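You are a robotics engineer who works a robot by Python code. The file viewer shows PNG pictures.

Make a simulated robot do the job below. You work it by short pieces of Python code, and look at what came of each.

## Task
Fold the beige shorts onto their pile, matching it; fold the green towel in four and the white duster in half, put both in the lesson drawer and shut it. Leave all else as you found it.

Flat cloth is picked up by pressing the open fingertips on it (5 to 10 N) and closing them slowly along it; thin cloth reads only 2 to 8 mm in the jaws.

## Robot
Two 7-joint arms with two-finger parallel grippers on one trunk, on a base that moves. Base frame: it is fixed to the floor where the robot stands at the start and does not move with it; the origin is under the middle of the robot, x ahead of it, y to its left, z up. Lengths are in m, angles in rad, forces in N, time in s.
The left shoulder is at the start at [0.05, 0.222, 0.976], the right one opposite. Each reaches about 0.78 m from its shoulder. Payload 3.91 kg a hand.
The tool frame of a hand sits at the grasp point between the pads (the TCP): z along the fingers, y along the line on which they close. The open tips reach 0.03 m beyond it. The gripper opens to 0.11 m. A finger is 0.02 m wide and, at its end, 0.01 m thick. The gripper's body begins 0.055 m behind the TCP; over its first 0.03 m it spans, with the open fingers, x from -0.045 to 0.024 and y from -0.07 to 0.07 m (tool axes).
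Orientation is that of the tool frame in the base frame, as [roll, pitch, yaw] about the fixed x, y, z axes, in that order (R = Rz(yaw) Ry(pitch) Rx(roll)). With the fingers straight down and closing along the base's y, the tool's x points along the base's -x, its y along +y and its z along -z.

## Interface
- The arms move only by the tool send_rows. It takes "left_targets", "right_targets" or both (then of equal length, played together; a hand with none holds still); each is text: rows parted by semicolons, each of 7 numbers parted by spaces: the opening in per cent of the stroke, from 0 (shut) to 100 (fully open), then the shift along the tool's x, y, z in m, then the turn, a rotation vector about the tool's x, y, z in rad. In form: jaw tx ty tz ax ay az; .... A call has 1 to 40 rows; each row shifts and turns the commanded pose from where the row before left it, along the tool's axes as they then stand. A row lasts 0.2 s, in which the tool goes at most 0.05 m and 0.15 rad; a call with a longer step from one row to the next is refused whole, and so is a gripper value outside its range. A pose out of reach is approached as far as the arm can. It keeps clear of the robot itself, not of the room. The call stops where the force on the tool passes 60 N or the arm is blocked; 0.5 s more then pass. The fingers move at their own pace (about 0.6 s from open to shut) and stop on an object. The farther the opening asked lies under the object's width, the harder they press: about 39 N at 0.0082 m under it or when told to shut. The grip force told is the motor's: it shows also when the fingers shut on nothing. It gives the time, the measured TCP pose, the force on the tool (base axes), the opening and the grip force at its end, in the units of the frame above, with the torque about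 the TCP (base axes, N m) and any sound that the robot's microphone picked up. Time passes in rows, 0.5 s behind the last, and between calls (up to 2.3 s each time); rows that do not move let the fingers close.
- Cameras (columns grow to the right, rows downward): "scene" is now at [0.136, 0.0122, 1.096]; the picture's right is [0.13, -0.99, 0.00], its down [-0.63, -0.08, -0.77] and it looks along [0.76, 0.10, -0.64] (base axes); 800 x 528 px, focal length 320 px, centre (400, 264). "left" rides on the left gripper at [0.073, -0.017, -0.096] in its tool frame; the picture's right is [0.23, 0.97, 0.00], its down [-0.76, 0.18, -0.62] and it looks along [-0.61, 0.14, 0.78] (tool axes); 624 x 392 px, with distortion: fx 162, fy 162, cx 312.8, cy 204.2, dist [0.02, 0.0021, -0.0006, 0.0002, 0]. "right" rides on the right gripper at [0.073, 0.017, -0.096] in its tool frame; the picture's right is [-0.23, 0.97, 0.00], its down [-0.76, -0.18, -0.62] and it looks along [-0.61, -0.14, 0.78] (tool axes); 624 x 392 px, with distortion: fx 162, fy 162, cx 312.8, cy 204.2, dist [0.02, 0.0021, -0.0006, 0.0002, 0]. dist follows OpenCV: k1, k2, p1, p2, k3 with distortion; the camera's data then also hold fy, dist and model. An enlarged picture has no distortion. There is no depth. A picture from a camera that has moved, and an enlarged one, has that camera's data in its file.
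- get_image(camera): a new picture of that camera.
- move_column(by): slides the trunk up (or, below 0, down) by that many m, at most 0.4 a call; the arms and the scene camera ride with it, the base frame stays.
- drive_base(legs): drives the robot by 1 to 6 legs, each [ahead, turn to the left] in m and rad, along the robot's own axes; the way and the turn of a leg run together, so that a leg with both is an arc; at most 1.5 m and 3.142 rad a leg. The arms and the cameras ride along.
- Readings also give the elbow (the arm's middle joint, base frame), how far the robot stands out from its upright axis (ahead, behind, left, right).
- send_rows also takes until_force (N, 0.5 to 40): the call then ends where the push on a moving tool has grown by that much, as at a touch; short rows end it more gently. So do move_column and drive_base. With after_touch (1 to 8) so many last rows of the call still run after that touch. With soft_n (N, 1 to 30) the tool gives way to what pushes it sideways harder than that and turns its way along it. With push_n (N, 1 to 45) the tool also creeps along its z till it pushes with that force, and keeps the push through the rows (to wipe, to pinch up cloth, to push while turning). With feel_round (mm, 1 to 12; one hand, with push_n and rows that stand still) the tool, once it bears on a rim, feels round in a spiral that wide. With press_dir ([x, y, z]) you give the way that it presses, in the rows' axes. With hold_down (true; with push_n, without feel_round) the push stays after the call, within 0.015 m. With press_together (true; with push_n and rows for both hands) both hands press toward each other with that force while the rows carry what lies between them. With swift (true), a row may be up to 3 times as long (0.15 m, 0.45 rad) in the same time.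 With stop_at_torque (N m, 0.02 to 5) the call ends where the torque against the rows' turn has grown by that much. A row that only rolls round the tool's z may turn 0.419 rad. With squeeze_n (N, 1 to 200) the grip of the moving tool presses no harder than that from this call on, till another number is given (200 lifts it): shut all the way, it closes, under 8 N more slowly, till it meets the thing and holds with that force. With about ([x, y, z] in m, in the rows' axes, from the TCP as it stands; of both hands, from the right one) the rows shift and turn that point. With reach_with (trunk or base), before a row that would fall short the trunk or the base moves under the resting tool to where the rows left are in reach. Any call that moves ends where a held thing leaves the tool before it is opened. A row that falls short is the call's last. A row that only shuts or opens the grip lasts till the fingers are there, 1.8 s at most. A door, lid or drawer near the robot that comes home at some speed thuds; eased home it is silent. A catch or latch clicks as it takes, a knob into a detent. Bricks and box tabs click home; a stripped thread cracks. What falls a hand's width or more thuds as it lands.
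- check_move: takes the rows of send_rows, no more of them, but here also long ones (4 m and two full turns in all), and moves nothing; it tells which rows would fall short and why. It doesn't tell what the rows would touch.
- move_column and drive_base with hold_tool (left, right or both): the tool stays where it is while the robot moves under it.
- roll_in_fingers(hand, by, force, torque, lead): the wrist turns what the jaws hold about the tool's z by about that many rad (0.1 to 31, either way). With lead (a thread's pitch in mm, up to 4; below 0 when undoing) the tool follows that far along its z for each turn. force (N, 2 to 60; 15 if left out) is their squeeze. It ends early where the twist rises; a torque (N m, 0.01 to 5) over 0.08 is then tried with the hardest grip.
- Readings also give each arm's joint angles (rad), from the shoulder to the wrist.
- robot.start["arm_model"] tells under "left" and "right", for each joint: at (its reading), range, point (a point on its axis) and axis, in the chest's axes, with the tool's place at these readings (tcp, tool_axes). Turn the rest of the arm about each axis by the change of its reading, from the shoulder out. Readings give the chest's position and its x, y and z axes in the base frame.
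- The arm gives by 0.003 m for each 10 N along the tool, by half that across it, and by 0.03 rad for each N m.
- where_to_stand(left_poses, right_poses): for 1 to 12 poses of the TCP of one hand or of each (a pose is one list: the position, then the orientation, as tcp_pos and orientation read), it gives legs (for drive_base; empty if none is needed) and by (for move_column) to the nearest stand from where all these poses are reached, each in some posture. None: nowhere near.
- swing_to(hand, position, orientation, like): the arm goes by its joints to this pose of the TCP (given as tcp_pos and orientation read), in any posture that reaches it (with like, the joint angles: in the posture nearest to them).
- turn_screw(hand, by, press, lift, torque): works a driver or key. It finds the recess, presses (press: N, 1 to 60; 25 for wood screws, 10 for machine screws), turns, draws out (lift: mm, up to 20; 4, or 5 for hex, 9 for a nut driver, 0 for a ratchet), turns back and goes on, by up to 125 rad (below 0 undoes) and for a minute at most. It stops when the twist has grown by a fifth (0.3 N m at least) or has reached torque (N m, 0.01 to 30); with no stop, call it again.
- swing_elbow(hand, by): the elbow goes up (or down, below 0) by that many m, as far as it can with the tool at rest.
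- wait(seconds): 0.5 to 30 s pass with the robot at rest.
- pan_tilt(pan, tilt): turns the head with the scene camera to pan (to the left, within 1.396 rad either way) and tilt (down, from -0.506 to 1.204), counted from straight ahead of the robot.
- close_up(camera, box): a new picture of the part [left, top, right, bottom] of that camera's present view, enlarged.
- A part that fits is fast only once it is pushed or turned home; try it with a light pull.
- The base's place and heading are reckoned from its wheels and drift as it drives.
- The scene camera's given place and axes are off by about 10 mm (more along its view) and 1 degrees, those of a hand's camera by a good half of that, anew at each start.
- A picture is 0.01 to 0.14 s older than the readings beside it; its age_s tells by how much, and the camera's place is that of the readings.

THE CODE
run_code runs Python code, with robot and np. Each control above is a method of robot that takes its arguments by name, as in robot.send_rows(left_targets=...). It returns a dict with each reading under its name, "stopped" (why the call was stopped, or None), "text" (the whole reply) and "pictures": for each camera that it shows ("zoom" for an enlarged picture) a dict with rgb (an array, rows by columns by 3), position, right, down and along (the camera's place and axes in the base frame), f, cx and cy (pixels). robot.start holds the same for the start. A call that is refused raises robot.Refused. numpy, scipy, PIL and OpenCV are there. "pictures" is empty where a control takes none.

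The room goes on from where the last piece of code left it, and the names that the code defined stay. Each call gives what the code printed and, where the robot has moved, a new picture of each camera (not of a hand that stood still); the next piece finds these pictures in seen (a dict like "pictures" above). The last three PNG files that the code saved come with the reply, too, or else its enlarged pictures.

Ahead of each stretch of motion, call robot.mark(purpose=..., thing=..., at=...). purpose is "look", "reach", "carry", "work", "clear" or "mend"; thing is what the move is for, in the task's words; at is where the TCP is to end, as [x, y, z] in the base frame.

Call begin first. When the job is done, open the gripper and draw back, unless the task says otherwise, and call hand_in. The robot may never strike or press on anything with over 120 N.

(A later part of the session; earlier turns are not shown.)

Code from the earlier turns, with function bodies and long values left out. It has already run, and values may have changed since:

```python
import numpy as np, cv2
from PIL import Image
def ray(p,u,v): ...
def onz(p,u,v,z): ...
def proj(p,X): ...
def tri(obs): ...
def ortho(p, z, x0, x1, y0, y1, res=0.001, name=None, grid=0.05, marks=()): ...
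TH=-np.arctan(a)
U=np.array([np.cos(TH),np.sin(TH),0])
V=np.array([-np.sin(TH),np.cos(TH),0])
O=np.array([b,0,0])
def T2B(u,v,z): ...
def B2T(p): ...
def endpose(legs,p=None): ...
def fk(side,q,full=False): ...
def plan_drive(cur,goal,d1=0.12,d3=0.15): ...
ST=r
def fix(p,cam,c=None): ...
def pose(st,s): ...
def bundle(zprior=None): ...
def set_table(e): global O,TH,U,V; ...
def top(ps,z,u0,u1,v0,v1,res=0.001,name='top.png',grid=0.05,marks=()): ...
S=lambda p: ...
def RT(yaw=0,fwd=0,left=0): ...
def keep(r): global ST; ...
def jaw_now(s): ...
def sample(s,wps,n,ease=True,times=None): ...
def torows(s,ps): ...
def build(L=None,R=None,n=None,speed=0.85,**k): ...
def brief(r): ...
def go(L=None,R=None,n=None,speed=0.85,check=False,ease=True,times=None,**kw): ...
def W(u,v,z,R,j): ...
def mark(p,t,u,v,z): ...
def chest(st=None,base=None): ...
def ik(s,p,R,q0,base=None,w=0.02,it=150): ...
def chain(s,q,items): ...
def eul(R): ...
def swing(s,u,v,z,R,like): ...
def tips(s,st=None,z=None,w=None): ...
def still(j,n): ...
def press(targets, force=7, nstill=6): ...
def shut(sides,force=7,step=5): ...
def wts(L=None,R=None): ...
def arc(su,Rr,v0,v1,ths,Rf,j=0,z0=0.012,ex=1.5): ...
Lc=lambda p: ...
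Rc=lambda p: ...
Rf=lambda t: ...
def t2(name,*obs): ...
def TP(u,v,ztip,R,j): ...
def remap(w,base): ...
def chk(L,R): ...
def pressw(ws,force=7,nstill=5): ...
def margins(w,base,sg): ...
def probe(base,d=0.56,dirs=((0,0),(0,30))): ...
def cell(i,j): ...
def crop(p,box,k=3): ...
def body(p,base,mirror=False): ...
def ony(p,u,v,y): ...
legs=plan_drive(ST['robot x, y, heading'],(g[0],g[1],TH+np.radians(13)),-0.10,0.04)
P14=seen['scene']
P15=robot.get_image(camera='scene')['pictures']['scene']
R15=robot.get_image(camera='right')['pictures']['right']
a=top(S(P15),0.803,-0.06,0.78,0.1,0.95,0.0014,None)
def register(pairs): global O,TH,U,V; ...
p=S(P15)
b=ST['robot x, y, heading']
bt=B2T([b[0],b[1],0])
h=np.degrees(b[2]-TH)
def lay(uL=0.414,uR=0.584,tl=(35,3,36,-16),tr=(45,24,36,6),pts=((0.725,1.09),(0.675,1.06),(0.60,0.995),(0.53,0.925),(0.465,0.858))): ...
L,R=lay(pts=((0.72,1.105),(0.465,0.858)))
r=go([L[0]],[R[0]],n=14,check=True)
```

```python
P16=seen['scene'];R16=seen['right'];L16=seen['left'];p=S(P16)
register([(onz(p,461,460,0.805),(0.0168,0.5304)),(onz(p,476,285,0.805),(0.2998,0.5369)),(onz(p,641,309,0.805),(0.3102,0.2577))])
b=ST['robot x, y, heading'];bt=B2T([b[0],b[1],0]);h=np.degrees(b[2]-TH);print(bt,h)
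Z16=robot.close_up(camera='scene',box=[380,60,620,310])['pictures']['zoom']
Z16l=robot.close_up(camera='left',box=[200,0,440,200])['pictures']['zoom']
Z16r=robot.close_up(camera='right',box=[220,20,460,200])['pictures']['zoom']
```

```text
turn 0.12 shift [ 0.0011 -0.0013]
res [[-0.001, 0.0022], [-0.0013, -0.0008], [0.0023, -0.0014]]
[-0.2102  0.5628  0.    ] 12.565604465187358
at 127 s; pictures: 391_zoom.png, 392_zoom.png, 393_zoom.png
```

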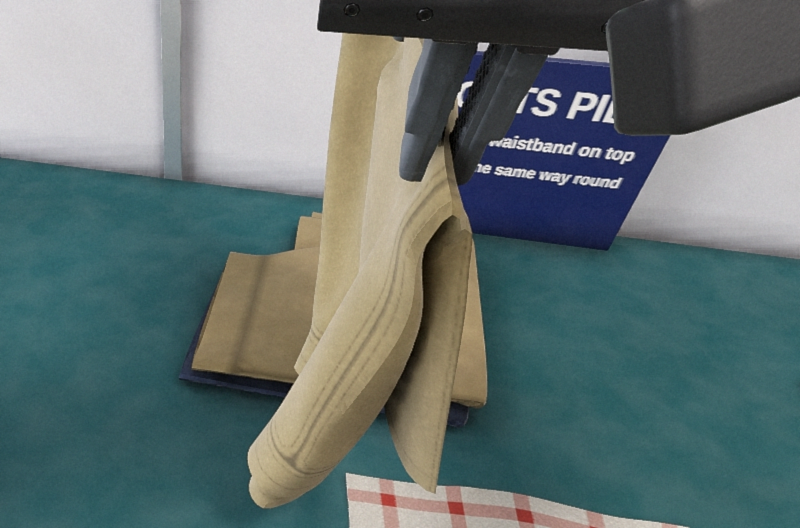

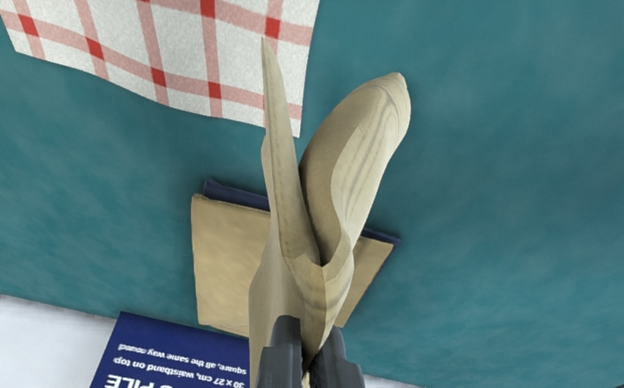

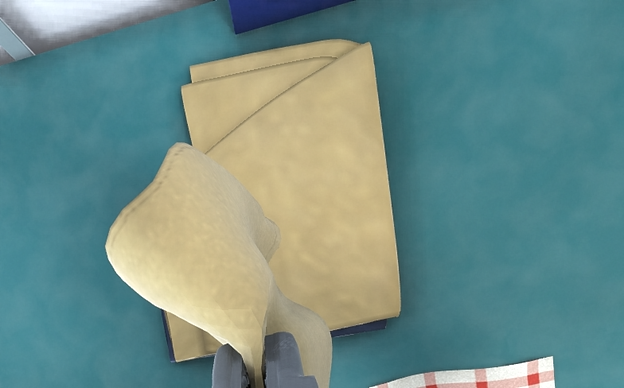

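```python
for s in ('left','right'):
    p_,R_=pose(ST,s);print(s,'tip',B2T(p_+0.03*R_[:,2]))
t2('waist spine',(S(Z16),265,503),(Lc(Z16l),400,76))
t2('hem inseam',(S(Z16),435,491),(Lc(Z16l),263,38))
t2('crotch',(S(Z16),455,218),(Lc(Z16l),323,265))
t2('pile fold near',(S(Z16),486,403),(Lc(Z16l),192,196),(Rc(Z16r),400,315))
t2('pile waist spine',(S(Z16),193,369),(Lc(Z16l),393,244),(Rc(Z16r),175,360))
for n,(u,v,z) in dict(foldfar=(371,43,.838),hem=(182,87,.832),hemlow=(190,66,.83),sign=(235,33,.803)).items(): print(n,B2T(onz(Rc(Z16r),u,v,z)))
print('waist far',B2T(onz(S(Z16),229,253,.828)))
def handpts(s,w,base=None,q=None):
    p,R,_=w;sg=-1 if s=='left' else 1;pts=[]
    for y in (-0.045,0,0.045):
        for z in (-0.075,-0.10): pts.append((p+R@[-0.01,y,z],0.04))
    pts.append((p+R@[0.08,sg*0.017,-0.10],0.03))
    for z in (-0.14,-0.19): pts.append((p+R@[0,0,z],0.048))
    for z in (0.02,-0.01,-0.04): pts.append((p+R@[0,0,z],0.016))
    if q is not None:
        c,C=chest(base=base);J=fk(s,q,True)[2]
        for a in np.linspace(0.15,1,6): pts.append((c+C@(J[5]*(1-a)+J[3]*a),0.045))
    return pts
def clear(wl,wr,ql=None,qr=None):
    A=handpts('left',wl,None,ql);B=handpts('right',wr,None,qr)
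    return min(np.linalg.norm(a-b)-r1-r2 for a,r1 in A for b,r2 in B)
print('present clearance',clear((*pose(ST,'left'),0),(*pose(ST,'right'),0),ST['left_joint angles'],ST['right_joint angles']))
base=(bt[0],bt[1],h,1.16)
for v0,z0 in ((0.68,1.09),(0.66,1.085)):
  for f,l in ((50,25),(55,25),(55,30),(60,20),(60,30),(65,25)):
    wr=TP(0.576,v0,z0,RT(-180,f,l),0);n,q=margins(wr,base,-1)
    print(v0,f,l,'d %.3f j2 %.2f'%(n,q),[round(clear(TP(0.408,v0,z0,RT(0,a,b),0),wr),3) for a,b in ((35,0),(35,-20),(45,-20),(45,-35),(55,-30))])
```

```text
left tip [0.2135 0.5509 1.1222]
right tip [0.3798 0.5583 1.1214]
waist spine [0.1974 0.6002 0.8818] [array([ 0., -0.]), array([-0., -0.])]
hem inseam [0.1817 0.504  0.9481] [array([-1.6, -0.7]), array([-1.5, -1.4])]
crotch [0.1556 0.5467 1.1352] [array([-0.6, -0.8]), array([-0.7, -1.3])]
pile fold near [0.3852 0.4264 0.8313] [array([0.6, 1.9]), array([-0.3,  1.8]), array([-0.9,  0.5])]
pile waist spine [0.3788 0.6939 0.8194] [array([-0.3,  1.8]), array([0.4, 2.1]), array([1.2, 0.1])]
foldfar [0.6514 0.4267 0.838 ]
hem [0.6636 0.6219 0.832 ]
hemlow [0.6821 0.6097 0.83  ]
sign [0.7196 0.558  0.803 ]
waist far [0.5662 0.6958 0.828 ]
present clearance 0.003879344335533462
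0.68 50 25 d 0.581 j2 -0.08 [np.float64(-0.013), np.float64(0.01), np.float64(0.023), np.float64(0.044), np.float64(0.046)]
0.68 55 25 d 0.571 j2 0.00 [np.float64(-0.028), np.float64(-0.001), np.float64(0.01), np.float64(0.032), np.float64(0.034)]
0.68 55 30 d 0.567 j2 0.06 [np.float64(-0.019), np.float64(0.012), np.float64(0.021), np.float64(0.033), np.float64(0.034)]
0.68 60 20 d 0.567 j2 -0.01 [np.float64(-0.05), np.float64(-0.022), np.float64(-0.012), np.float64(0.01), np.float64(0.012)]
0.68 60 30 d 0.559 j2 0.09 [np.float64(-0.028), np.float64(0.006), np.float64(0.012), np.float64(0.021), np.float64(0.023)]
0.68 65 25 d 0.556 j2 0.08 [np.float64(-0.045), np.float64(-0.011), np.float64(-0.007), np.float64(0.01), np.float64(0.011)]
0.66 50 25 d 0.573 j2 0.03 [np.float64(-0.013), np.float64(0.01), np.float64(0.023), np.float64(0.044), np.float64(0.046)]
0.66 55 25 d 0.563 j2 0.09 [np.float64(-0.028), np.float64(-0.001), np.float64(0.01), np.float64(0.032), np.float64(0.034)]
0.66 55 30 d 0.559 j2 0.14 [np.float64(-0.019), np.float64(0.012), np.float64(0.021), np.float64(0.033), np.float64(0.034)]
0.66 60 20 d 0.558 j2 0.08 [np.float64(-0.05), np.float64(-0.022), np.float64(-0.012), np.float64(0.01), np.float64(0.012)]
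0.66 60 30 d 0.551 j2 0.17 [np.float64(-0.028), np.float64(0.006), np.float64(0.012), np.float64(0.021), np.float64(0.023)]
0.66 65 25 d 0.547 j2 0.15 [np.float64(-0.045), np.float64(-0.011), np.float64(-0.007), np.float64(0.01), np.float64(0.011)]
at 127 s; pictures: none, as the robot has not moved
```

```python
def evalpath(L,R,verbose=True):
    ql=np.array(ST['left_joint angles']);qr=np.array(ST['right_joint angles']);out=[]
    for wl,wr in zip(L,R):
        ql,el,al,_=ik('left',wl[0],wl[1],ql);qr,er,ar,_=ik('right',wr[0],wr[1],qr)
        c=clear(wl,wr,ql,qr);out.append(c)
        if verbose: print(np.round(B2T(wl[0]+0.03*wl[1][:,2]),3),'clear %.3f'%c,'L',np.round(margins(wl,base,1),3),'%.3f'%el,'R',np.round(margins(wr,base,-1),3),'%.3f'%er)
    return min(out)
uL,uR=0.413,0.578
for tl in ((45,0),(50,0),(50,10),(55,10),(55,0),(45,-10)):
  for tr in ((50,25),(50,32),(54,28)):
    wl=TP(uL,0.68,1.02,RT(0,*tl),0);wr=TP(uR,0.68,1.02,RT(-180,*tr),0)
    print(tl,tr,'clear %.3f'%evalpath([wl],[wr],False),np.round(margins(wr,base,-1),3))
```

```text
(45, 0) (50, 25) clear -0.005 [ 0.581 -0.074]
(45, 0) (50, 32) clear 0.008 [0.577 0.009]
(45, 0) (54, 28) clear -0.008 [0.572 0.017]
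(50, 0) (50, 25) clear 0.001 [ 0.581 -0.074]
(50, 0) (50, 32) clear 0.013 [0.577 0.009]
(50, 0) (54, 28) clear -0.002 [0.572 0.017]
(50, 10) (50, 25) clear -0.007 [ 0.581 -0.074]
(50, 10) (50, 32) clear 0.002 [0.577 0.009]
(50, 10) (54, 28) clear -0.012 [0.572 0.017]
(55, 10) (50, 25) clear -0.000 [ 0.581 -0.074]
(55, 10) (50, 32) clear 0.009 [0.577 0.009]
(55, 10) (54, 28) clear -0.006 [0.572 0.017]
(55, 0) (50, 25) clear 0.008 [ 0.581 -0.074]
(55, 0) (50, 32) clear 0.019 [0.577 0.009]
(55, 0) (54, 28) clear 0.004 [0.572 0.017]
(45, -10) (50, 25) clear 0.008 [ 0.581 -0.074]
(45, -10) (50, 32) clear 0.021 [0.577 0.009]
(45, -10) (54, 28) clear 0.003 [0.572 0.017]
at 127 s; pictures: none, as the robot has not moved
```

```python
uL,uR=0.415,0.580
PATH=[(0.675,1.105,(50,-4),(50,32)),(0.678,1.025,(50,-4),(50,31)),(0.655,1.008,(49,-4),(49,28)),(0.60,1.003,(46,-6),(46,22)),(0.55,0.988,(44,-10),(44,17)),(0.505,0.952,(42,-17),(42,13)),(0.478,0.912,(42,-22),(42,10)),(0.466,0.872,(42,-26),(42,10))]
L=[TP(uL,v,z,RT(0,*a),0) for v,z,a,b in PATH];R=[TP(uR,v,z,RT(-180,*b),0) for v,z,a,b in PATH]
evalpath(L,R)
print(chk(L,R))
go([L[0]],[R[0]],n=14,check=True)
```

```text
[0.415 0.675 1.105] clear 0.016 L [0.475 0.183] 0.000 R [ 0.579 -0.001] 0.000
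[0.415 0.678 1.025] clear 0.016 L [0.467 0.205] 0.000 R [ 0.578 -0.004] 0.000
[0.415 0.655 1.008] clear 0.012 L [0.475 0.137] 0.000 R [0.574 0.058] 0.000
[0.415 0.6   1.003] clear 0.007 L [ 0.497 -0.017] 0.000 R [0.565 0.182] 0.000
[0.415 0.55  0.988] clear 0.006 L [ 0.516 -0.142] 0.000 R [0.56  0.275] 0.000
[0.415 0.505 0.952] clear 0.010 L [ 0.533 -0.235] 0.000 R [0.559 0.336] 0.000
[0.415 0.478 0.912] clear 0.012 L [ 0.546 -0.294] 0.000 R [0.56  0.358] 0.000
[0.415 0.466 0.872] clear 0.018 L [ 0.557 -0.332] 0.000 R [0.566 0.342] 0.000
every row is in reach
14 rows: every row is in reach
at 127 s; pictures: scene
```

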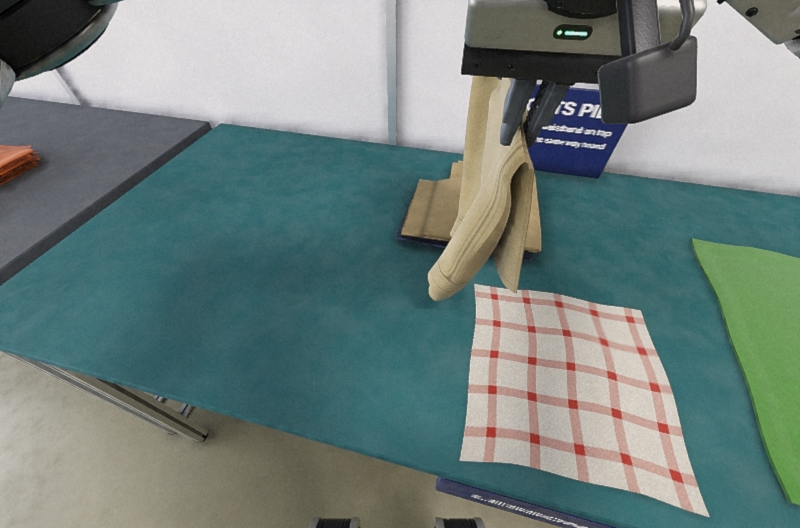

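```python
mark('carry','the beige shorts',*B2T(R[0][0]))
go([L[0]],[R[0]],n=15)
P17=robot.get_image(camera='scene')['pictures']['scene'];R17=robot.get_image(camera='right')['pictures']['right'];L17=robot.get_image(camera='left')['pictures']['left']
Z17=robot.close_up(camera='scene',box=[320,60,620,290])['pictures']['zoom']
Z17l=robot.close_up(camera='left',box=[190,0,470,200])['pictures']['zoom']
```

```text
t 131.0 stopped None
left [0.3927 0.6773 1.1228] z-axis [ 0.762 -0.058 -0.645] F [3.5, 1.2, -2.0] w 0.0067 gf 27.3 q [1.676, 0.23, -1.435, 1.379, 0.965, -1.185, 1.014]
right [0.5577 0.6612 1.121 ] z-axis [ 0.725  0.466 -0.507] F [-4.0, -2.0, 0.3] w 0.0062 gf 31.3 q [1.538, 0.07, -1.04, 0.536, -2.117, 0.764, 0.646]
base [-0.2102  0.5628] 0.219 chest z 1.1603 out [0.8, 0.29, 0.33, 0.3]
  > left joints allow a turn about the tool's z of: [4.189, -2.793]
  > right joints allow a turn about the tool's z of: [2.443, -3.665]
  > stops so far: 1
at 132 s; pictures: scene, right, left, 401_zoom.png, 402_zoom.png
```

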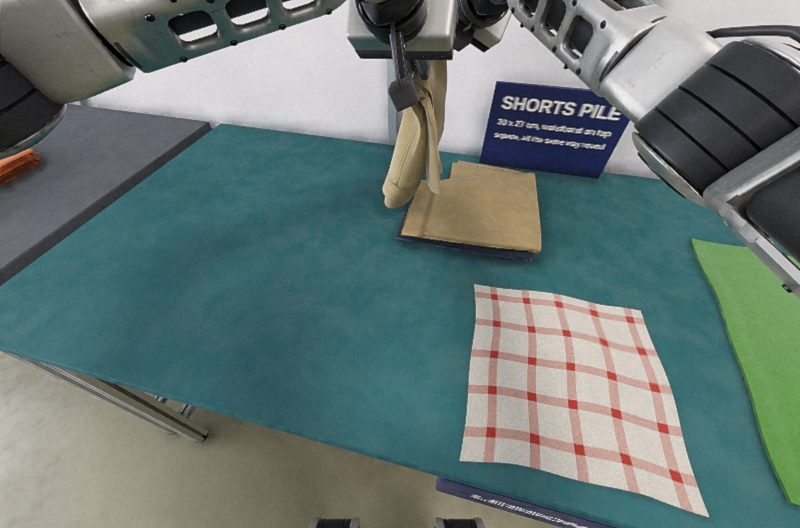

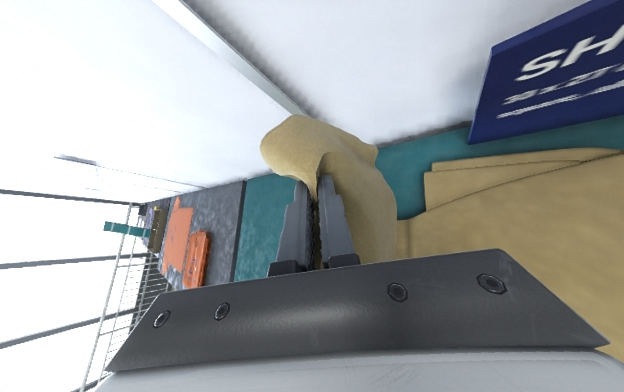

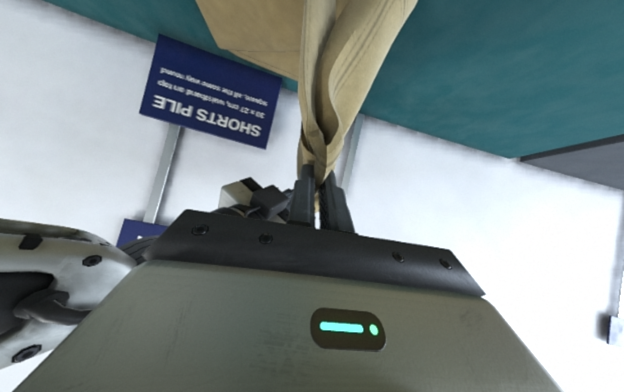

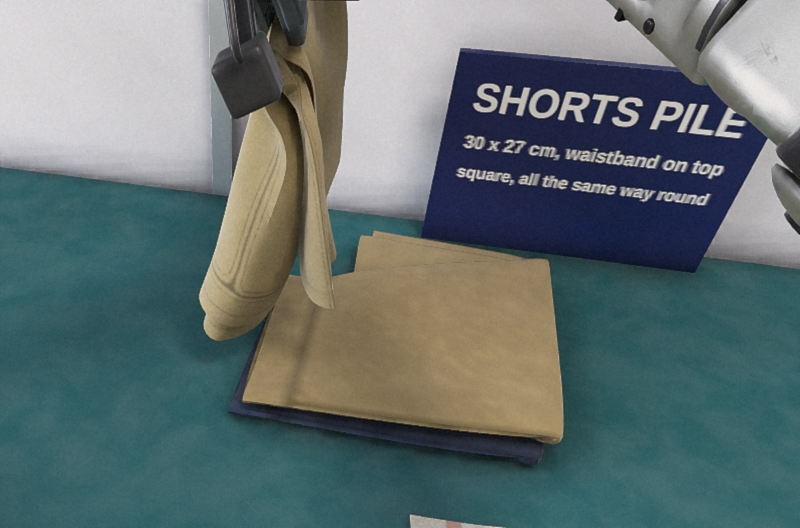

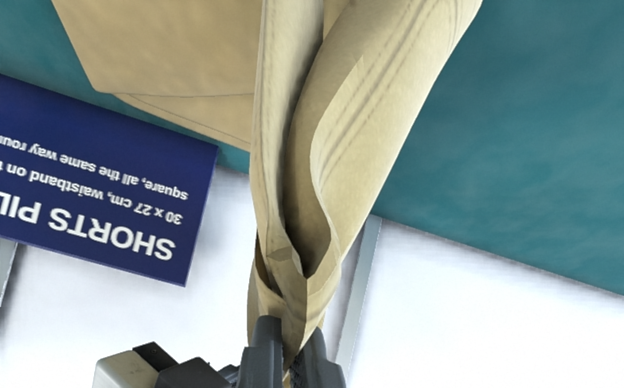

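```python
for z in (0.92,0.93,0.94): print('hem near',B2T(onz(S(Z17),333,307,z)),'hem far',B2T(onz(Rc(R17),378,148,z)), B2T(onz(S(Z17),334,258,z)))
print('waist',B2T(onz(S(Z17),216,338,0.865)))
mark('carry','the beige shorts',*B2T(R[2][0]))
go([L[1],L[2]],[R[1],R[2]],n=9)
P18=robot.get_image(camera='scene')['pictures']['scene'];R18=robot.get_image(camera='right')['pictures']['right'];L18=robot.get_image(camera='left')['pictures']['left']
Z18=robot.close_up(camera='scene',box=[340,110,580,275])['pictures']['zoom']
```

```text
hem near [0.3985 0.6272 0.92  ] hem far [0.6972 0.6815 0.92  ] [0.4664 0.6367 0.92  ]
hem near [0.3848 0.6262 0.93  ] hem far [0.6919 0.6784 0.93  ] [0.4507 0.6353 0.93  ]
hem near [0.371  0.6251 0.94  ] hem far [0.6866 0.6753 0.94  ] [0.435 0.634 0.94 ]
waist [0.4063 0.7251 0.865 ]
t 134.5 stopped None
left [0.3928 0.6569 1.0285] z-axis [ 0.759 -0.061 -0.648] F [3.5, 1.9, -1.0] w 0.0067 gf 27.5 q [1.536, 0.195, -1.546, 1.393, 0.796, -1.079, 1.164]
right [0.5587 0.6416 1.0253] z-axis [ 0.724  0.412 -0.553] F [-4.7, -1.8, 0.9] w 0.0062 gf 31.0 q [1.386, 0.126, -1.11, 0.607, -2.197, 0.684, 0.707]
base [-0.2102  0.5628] 0.219 chest z 1.1595 out [0.8, 0.29, 0.32, 0.31]
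  > left joints allow a turn about the tool's z of: [4.712, -2.618]
  > right joints allow a turn about the tool's z of: [2.443, -3.84]
  > stops so far: 1
at 136 s; pictures: scene, right, left, 408_zoom.png
```

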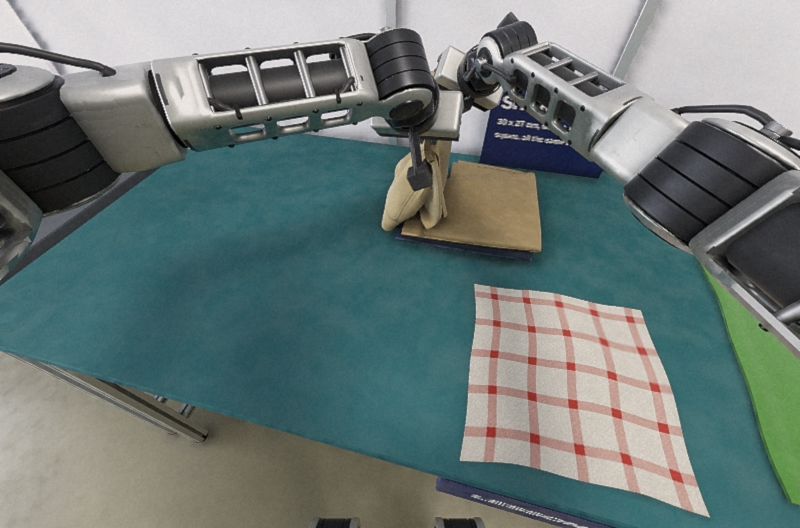

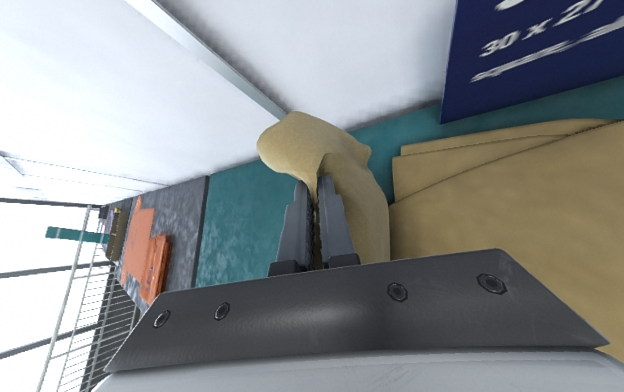

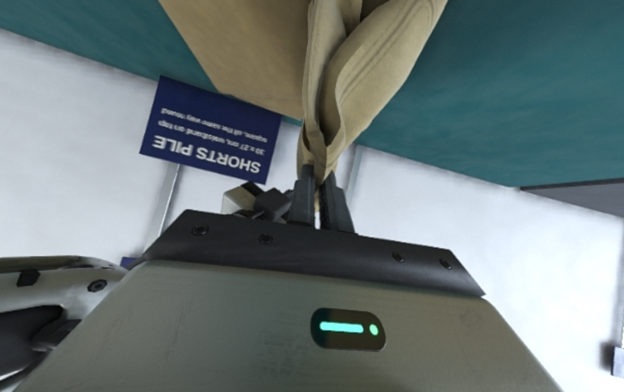

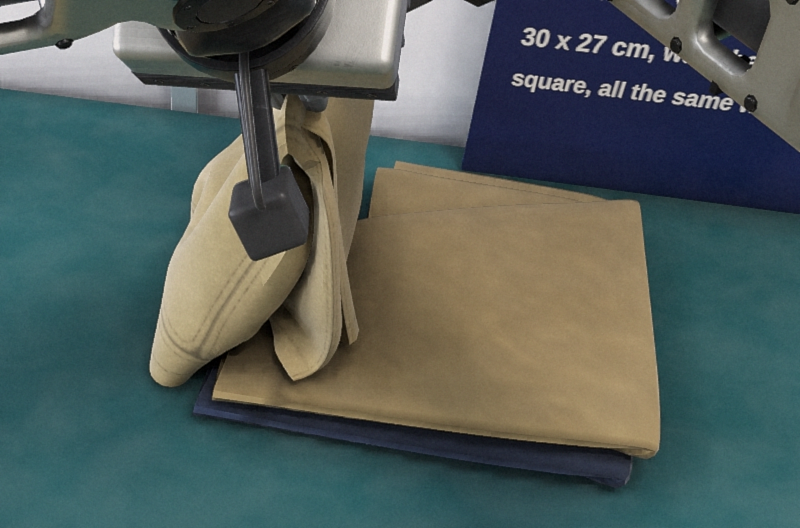

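```python
mark('carry','the beige shorts',*B2T(R[5][0]))
go(L[3:6],R[3:6],n=10)
P19=robot.get_image(camera='scene')['pictures']['scene'];R19=robot.get_image(camera='right')['pictures']['right'];L19=robot.get_image(camera='left')['pictures']['left']
Z19=robot.close_up(camera='scene',box=[340,110,580,275])['pictures']['zoom']
```

```text
t 138.0 stopped None
left [0.3937 0.5114 0.9738] z-axis [ 0.66  -0.268 -0.702] F [1.9, 1.7, -1.7] w 0.0066 gf 27.0 q [1.403, -0.182, -1.503, 0.997, 0.88, -0.918, 1.122]
right [0.559  0.4991 0.9727] z-axis [ 0.662  0.206 -0.721] F [-1.6, -1.3, 0.2] w 0.0062 gf 30.9 q [1.328, 0.4, -1.159, 0.791, -2.176, 0.892, 0.63]
base [-0.2102  0.5628] 0.219 chest z 1.1601 out [0.76, 0.29, 0.29, 0.39]
  > left joints allow a turn about the tool's z of: [4.363, -2.269]
  > right joints allow a turn about the tool's z of: [2.618, -3.665]
  > stops so far: 1
at 138 s; pictures: scene, right, left, 414_zoom.png
```

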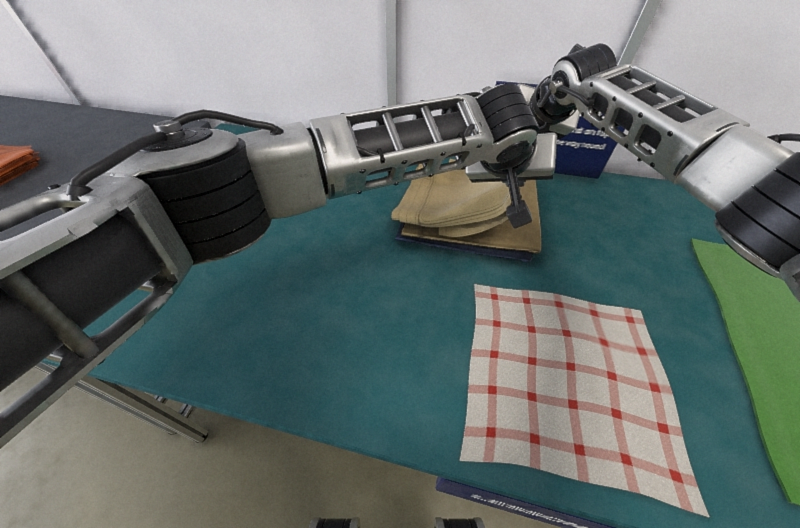

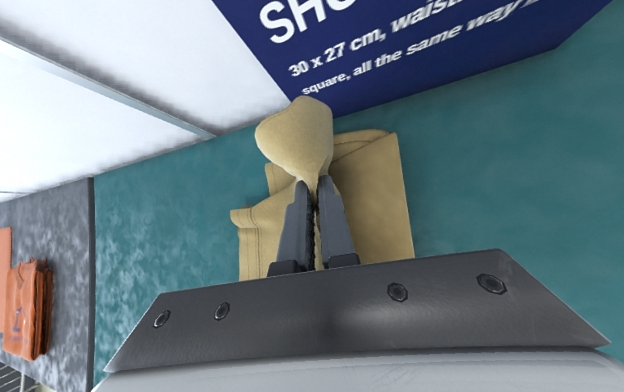

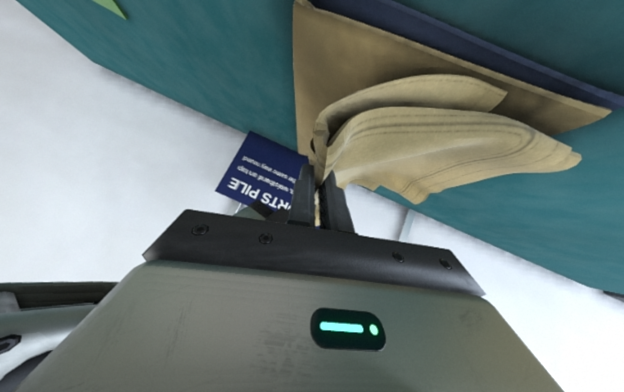

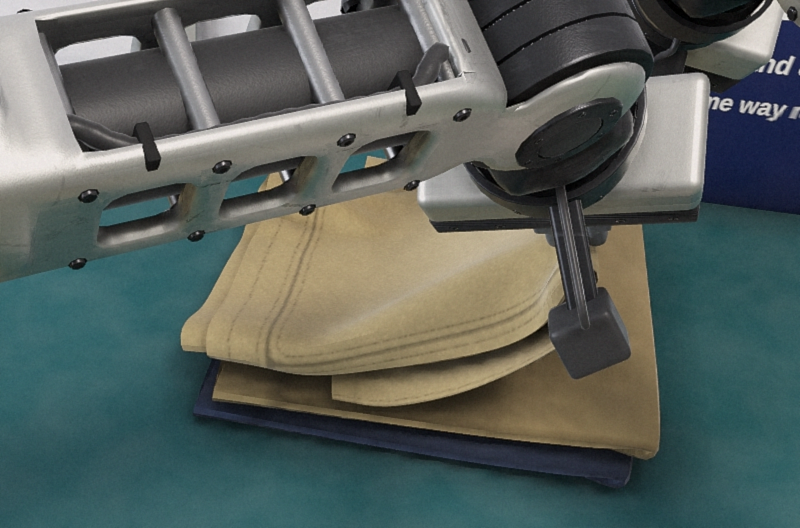

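```python
Z19l=robot.close_up(camera='left',box=[290,0,624,220])['pictures']['zoom']
Z19r=robot.close_up(camera='right',box=[200,80,440,290])['pictures']['zoom']
t2('waist spine inner',(S(Z19),182,348),(Lc(L19),580,156))
t2('waist spine outer',(S(Z19),207,356),(Lc(L19),570,146))
t2('hem',(S(Z19),332,398),(Lc(L19),507,92))
t2('waist far',(Rc(R19),231,211),(Lc(L19),418,204))
print(B2T(onz(Rc(R19),231,211,0.845)),B2T(onz(Rc(R19),240,280,0.845)))
```

```text
waist spine inner [0.4078 0.7219 0.8316] [array([0.3, 3.1]), array([-2.2,  2.2])]
waist spine outer [0.4025 0.7039 0.8327] [array([0.4, 3.5]), array([-2.4,  2.6])]
hem [0.3822 0.6198 0.8337] [array([1. , 3.2]), array([-1.3,  3.2])]
waist far [0.574  0.6999 0.8582] [array([ 0.1, -0. ]), array([0. , 0.1])]
[0.5751 0.7144 0.845 ] [0.4477 0.7036 0.845 ]
at 138 s; pictures: 416_zoom.png, 417_zoom.png
```

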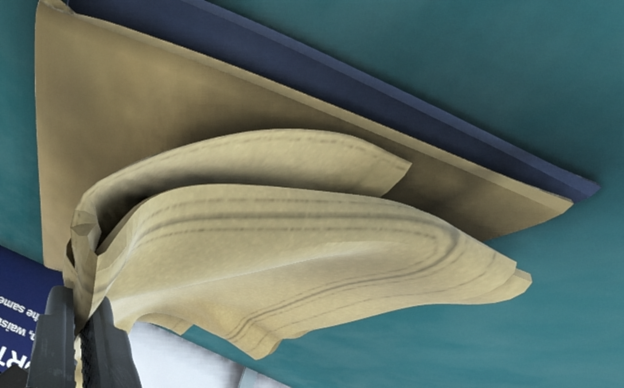

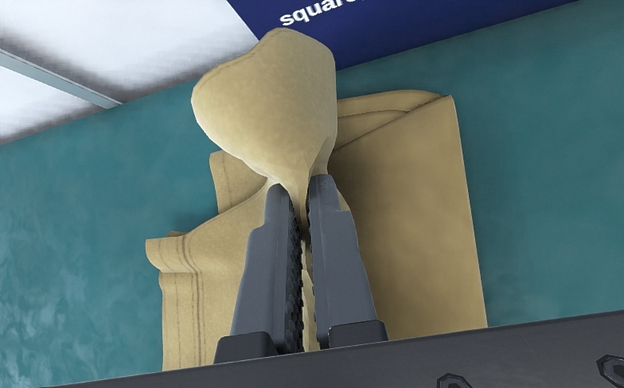

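```python
P2_=[(0.474,0.91,(42,-23),(41,10)),(0.457,0.866,(42,-29),(42,8))]
L2=[TP(0.417,v,z,RT(0,*a),0) for v,z,a,b in P2_];R2=[TP(0.585,v,z,RT(-180,*b),0) for v,z,a,b in P2_]
evalpath(L2,R2)
r=go(L2,R2,n=8,check=True)
if 'every row' in r['text']:
    mark('carry','the beige shorts',*B2T(R2[1][0]))
    go(L2,R2,n=8)
    P20=robot.get_image(camera='scene')['pictures']['scene'];R20=robot.get_image(camera='right')['pictures']['right'];L20=robot.get_image(camera='left')['pictures']['left']
    Z20r=robot.close_up(camera='right',box=[170,60,440,290])['pictures']['zoom']
    Z20l=robot.close_up(camera='left',box=[260,60,624,290])['pictures']['zoom']
```

```text
[0.417 0.474 0.91 ] clear 0.014 L [ 0.549 -0.307] 0.000 R [0.567 0.325] 0.000
[0.417 0.457 0.866] clear 0.019 L [ 0.562 -0.357] 0.000 R [0.572 0.31 ] 0.000
8 rows: every row is in reach
t 140.3 stopped None
left [0.3977 0.471  0.8859] z-axis [ 0.641 -0.438 -0.63 ] F [5.4, 2.7, 1.6] w 0.0065 gf 26.7 q [1.183, -0.304, -1.487, 0.707, 0.878, -0.562, 0.984]
right [0.564  0.4528 0.8884] z-axis [ 0.667  0.131 -0.734] F [-3.5, -0.8, 2.0] w 0.0062 gf 30.9 q [1.22, 0.389, -1.189, 0.634, -2.196, 0.733, 0.546]
base [-0.2102  0.5628] 0.219 chest z 1.1601 out [0.76, 0.29, 0.29, 0.38]
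  > left joints allow a turn about the tool's z of: [4.189, -1.92]
  > right joints allow a turn about the tool's z of: [2.618, -3.665]
  > stops so far: 1
at 140 s; pictures: scene, right, left, 423_zoom.png, 424_zoom.png
```

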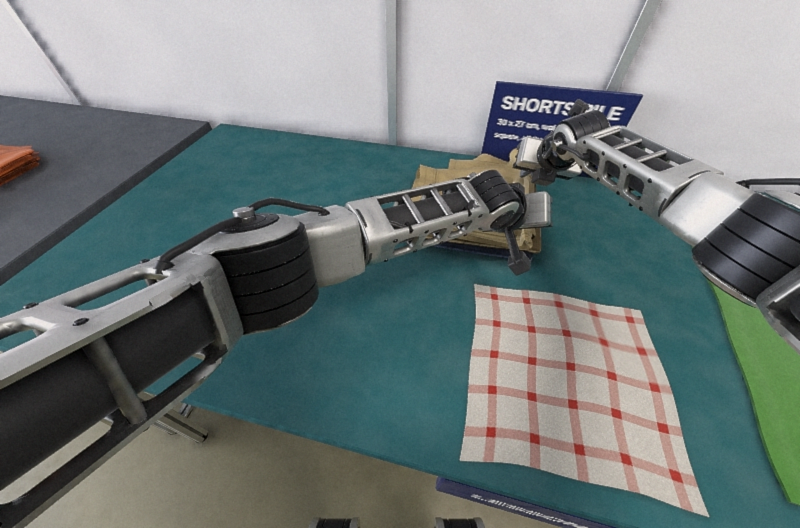

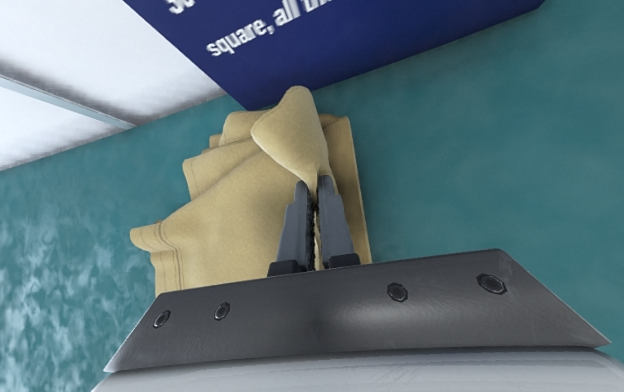

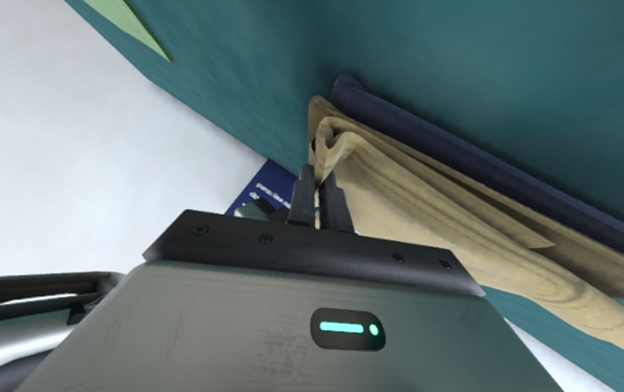

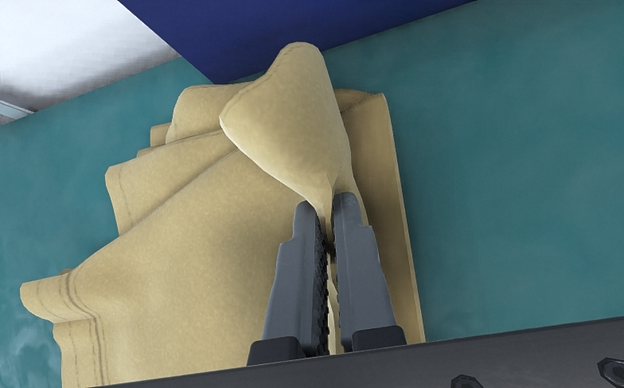

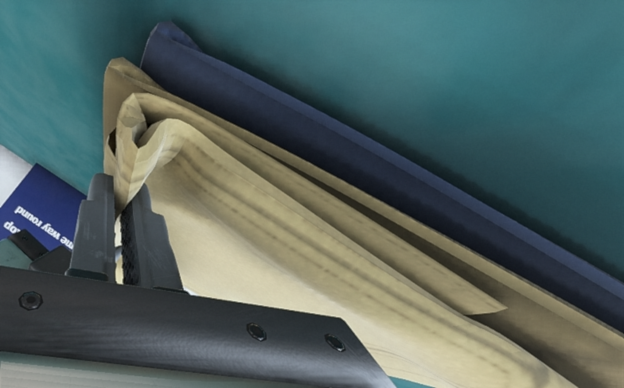

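```python
RLh,RRh=RT(0,42,-29),RT(-180,42,8)
Lw=[TP(0.417,0.457,0.870,RLh,22),TP(0.412,0.46,0.877,RLh,28),TP(0.375,0.49,0.915,RT(0,40,-24),30),TP(0.29,0.60,0.96,RT(0,28,-10),30)]
Rw=[TP(0.585,0.446,0.866,RRh,22),TP(0.586,0.430,0.864,RRh,30),TP(0.586,0.395,0.864,RT(-180,44,8),30),TP(0.53,0.385,0.94,RT(-180,36,5),30)]
tm=[2.5,4,7,11]
r=go(Lw,Rw,n=11,times=tm,ease=False,check=True)
if 'every row' in r['text']:
    mark('clear','the beige shorts',0.51,0.385,0.965)
    go(Lw,Rw,n=11,times=tm,ease=False)
    P21=robot.get_image(camera='scene')['pictures']['scene'];R21=robot.get_image(camera='right')['pictures']['right'];L21=robot.get_image(camera='left')['pictures']['left']
    Z21=robot.close_up(camera='scene',box=[370,130,580,269])['pictures']['zoom']
    Z21r=robot.close_up(camera='right',box=[90,70,390,290])['pictures']['zoom']
```

```text
11 rows: every row is in reach
t 143.4 stopped None
left [0.2764 0.6056 0.9853] z-axis [ 0.461 -0.171 -0.871] F [-0.3, 0.8, 0.2] w 0.0335 gf 0.0 q [1.431, 0.206, -1.442, 1.646, 1.054, -1.337, 1.218]
right [0.5131 0.3828 0.9632] z-axis [ 0.584  0.073 -0.808] F [0.9, -0.4, 0.7] w 0.0332 gf 0.2 q [1.271, 0.73, -1.169, 1.136, -2.149, 1.089, 0.641]
base [-0.2102  0.5628] 0.219 chest z 1.1605 out [0.69, 0.29, 0.32, 0.48]
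  > left joints allow a turn about the tool's z of: [4.363, -2.443]
  > right joints allow a turn about the tool's z of: [2.793, -3.665]
  > stops so far: 1
at 143 s; pictures: scene, right, left, 431_zoom.png, 432_zoom.png
```

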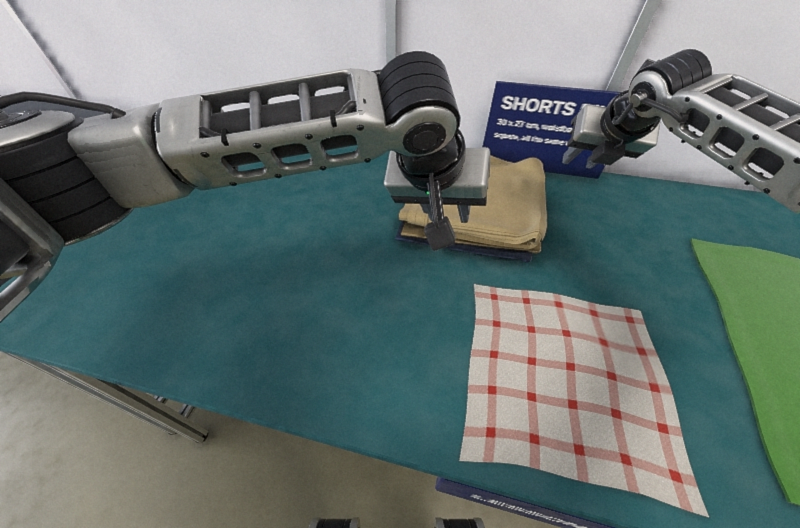

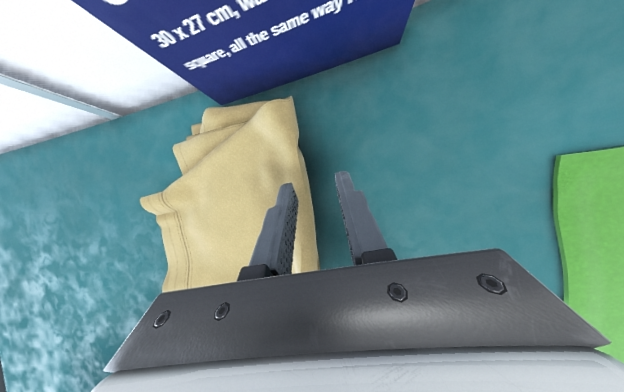

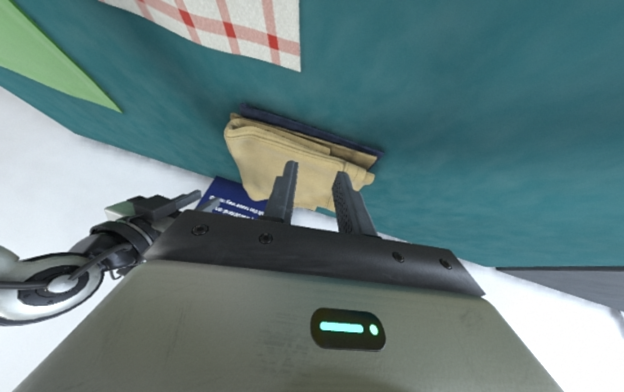

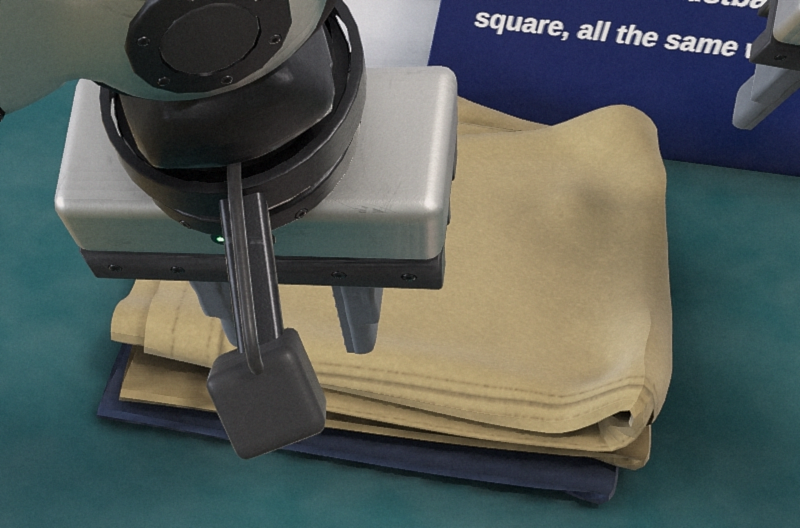

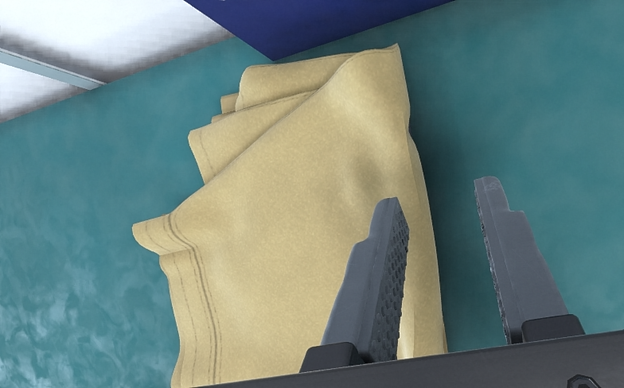

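```python
mark('clear','the beige shorts',0.16,0.83,1.02)
go([W(0.16,0.83,1.02,RT(-25,5,0),45)],None)
P22=robot.get_image(camera='scene')['pictures']['scene']
Z22=robot.close_up(camera='scene',box=[380,140,570,266])['pictures']['zoom']
Z22r=robot.close_up(camera='right',box=[170,80,320,175])['pictures']['zoom']
a=top([S(Z22)],0.85,0.3,0.76,0.36,0.78,0.0008,None)
b=top([Rc(R21),Rc(Z21r)],0.85,0.3,0.76,0.36,0.78,0.0008,None)
Image.fromarray(np.hstack([a,b])).save('top.png');Image.fromarray(Z22['rgb']).save('z.png');Image.fromarray(Z22r['rgb']).save('z0.png')
```

```text
t 145.5 stopped None
left [0.1603 0.8303 1.0188] z-axis [ 0.091 -0.004 -0.996] F [2.0, -0.9, -2.3] w 0.048 gf 0.1 q [1.532, 0.833, -1.36, 1.965, 1.548, -1.689, 0.459]
right [0.5132 0.3831 0.9641] z-axis [ 0.586  0.073 -0.807] F [0.5, -0.1, 0.5] w 0.0332 gf 0.0 q [1.274, 0.73, -1.169, 1.134, -2.147, 1.091, 0.639]
base [-0.2102  0.5628] 0.219 chest z 1.1601 out [0.69, 0.29, 0.49, 0.48]
  > left joints allow a turn about the tool's z of: [3.316, -2.443]
  > stops so far: 1
at 145 s; pictures: scene, left, top.png, z.png, z0.png
```

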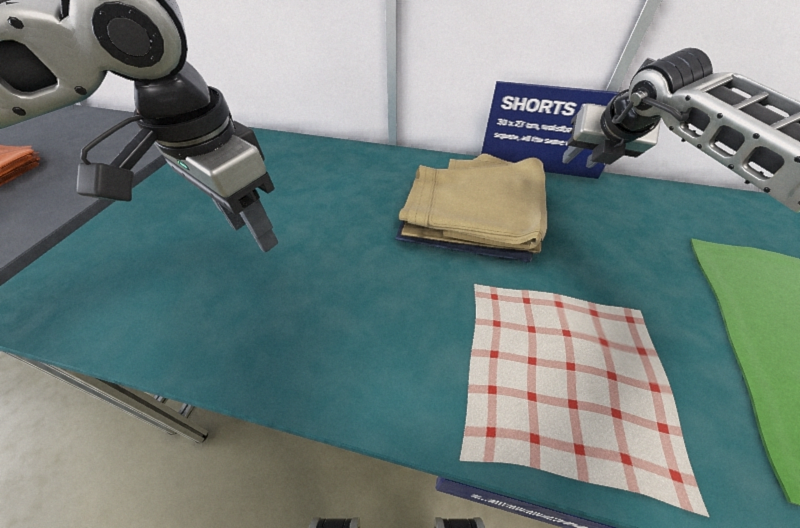

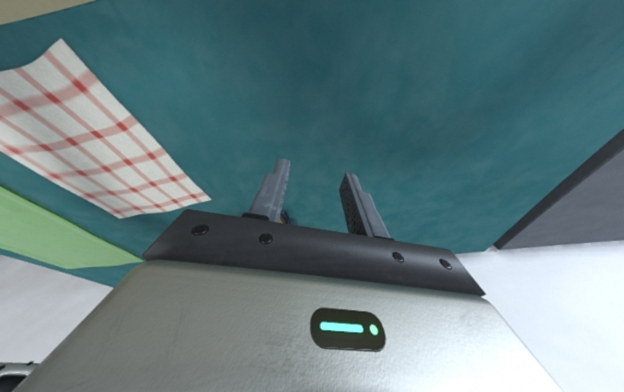

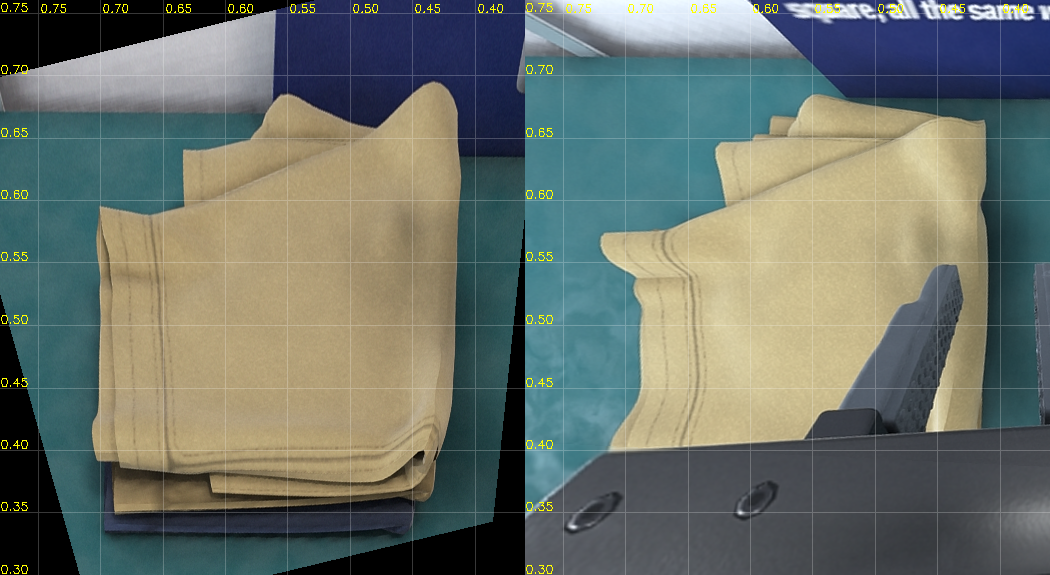

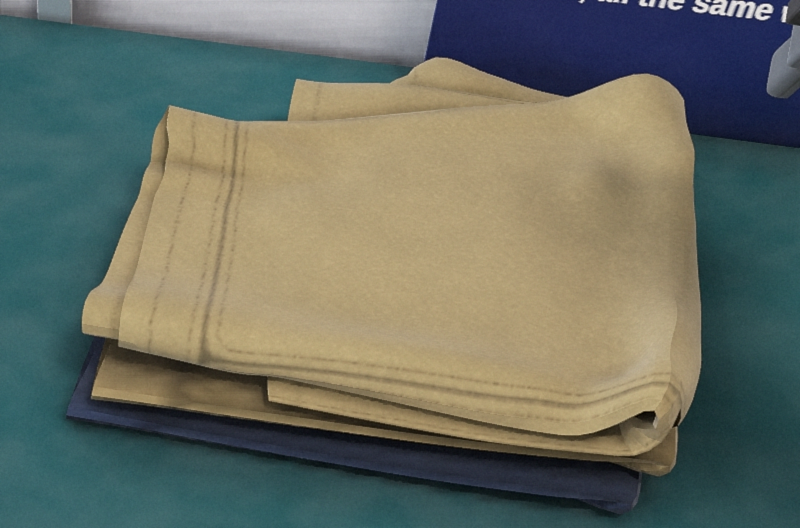

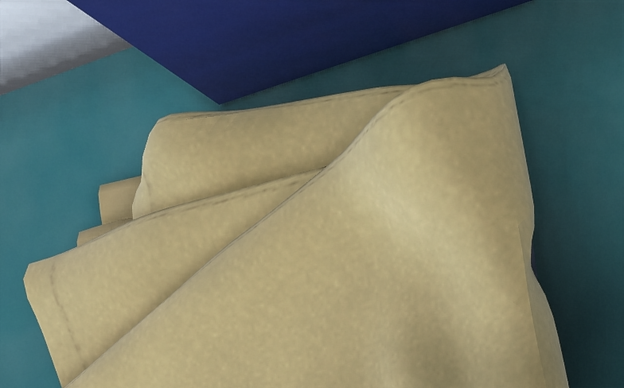

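```python
t2('waist far',(S(Z22),169,105),(Rc(Z21r),133,225))
t2('inner hem',(S(Z22),296,80),(Rc(Z22r),28,265))
t2('outer hem curl',(S(Z22),435,58),(Rc(Z22r),160,118))
t2('hump',(S(Z22),630,75),(Rc(Z22r),410,90))
t2('fold far corner',(S(Z22),684,98),(Rc(Z22r),504,65))
t2('spine waist',(S(Z22),82,333),(Lc(L21),374,177))
t2('spine fold',(S(Z22),655,412),(Lc(L21),231,129))
Z=robot.close_up(camera='scene',box=[470,140,560,200])['pictures']['zoom']
Z=robot.close_up(camera='scene',box=[470,205,560,265])['pictures']['zoom']
```

```text
waist far [0.57   0.6959 0.8643] [array([0.6, 2. ]), array([-1.6, -0.4])]
inner hem [0.6518 0.6339 0.8415] [array([0.5, 1.6]), array([-2.9, -1.3])]
outer hem curl [0.6902 0.5549 0.8444] [array([1. , 2.6]), array([-4.7, -2.8])]
hump [0.6603 0.4458 0.8631] [array([4.3, 6.1]), array([-12.7,  -6.9])]
fold far corner [0.6634 0.4138 0.8531] [array([3. , 3.2]), array([-7.1, -3.5])]
spine waist [0.4009 0.7048 0.842 ] [array([ 0.2, -0.6]), array([ 0.1, -0.2])]
spine fold [0.3874 0.4441 0.8577] [array([-0.8,  4.8]), array([-0.1,  1.3])]
at 145 s; pictures: 439_zoom.png, 440_zoom.png
```

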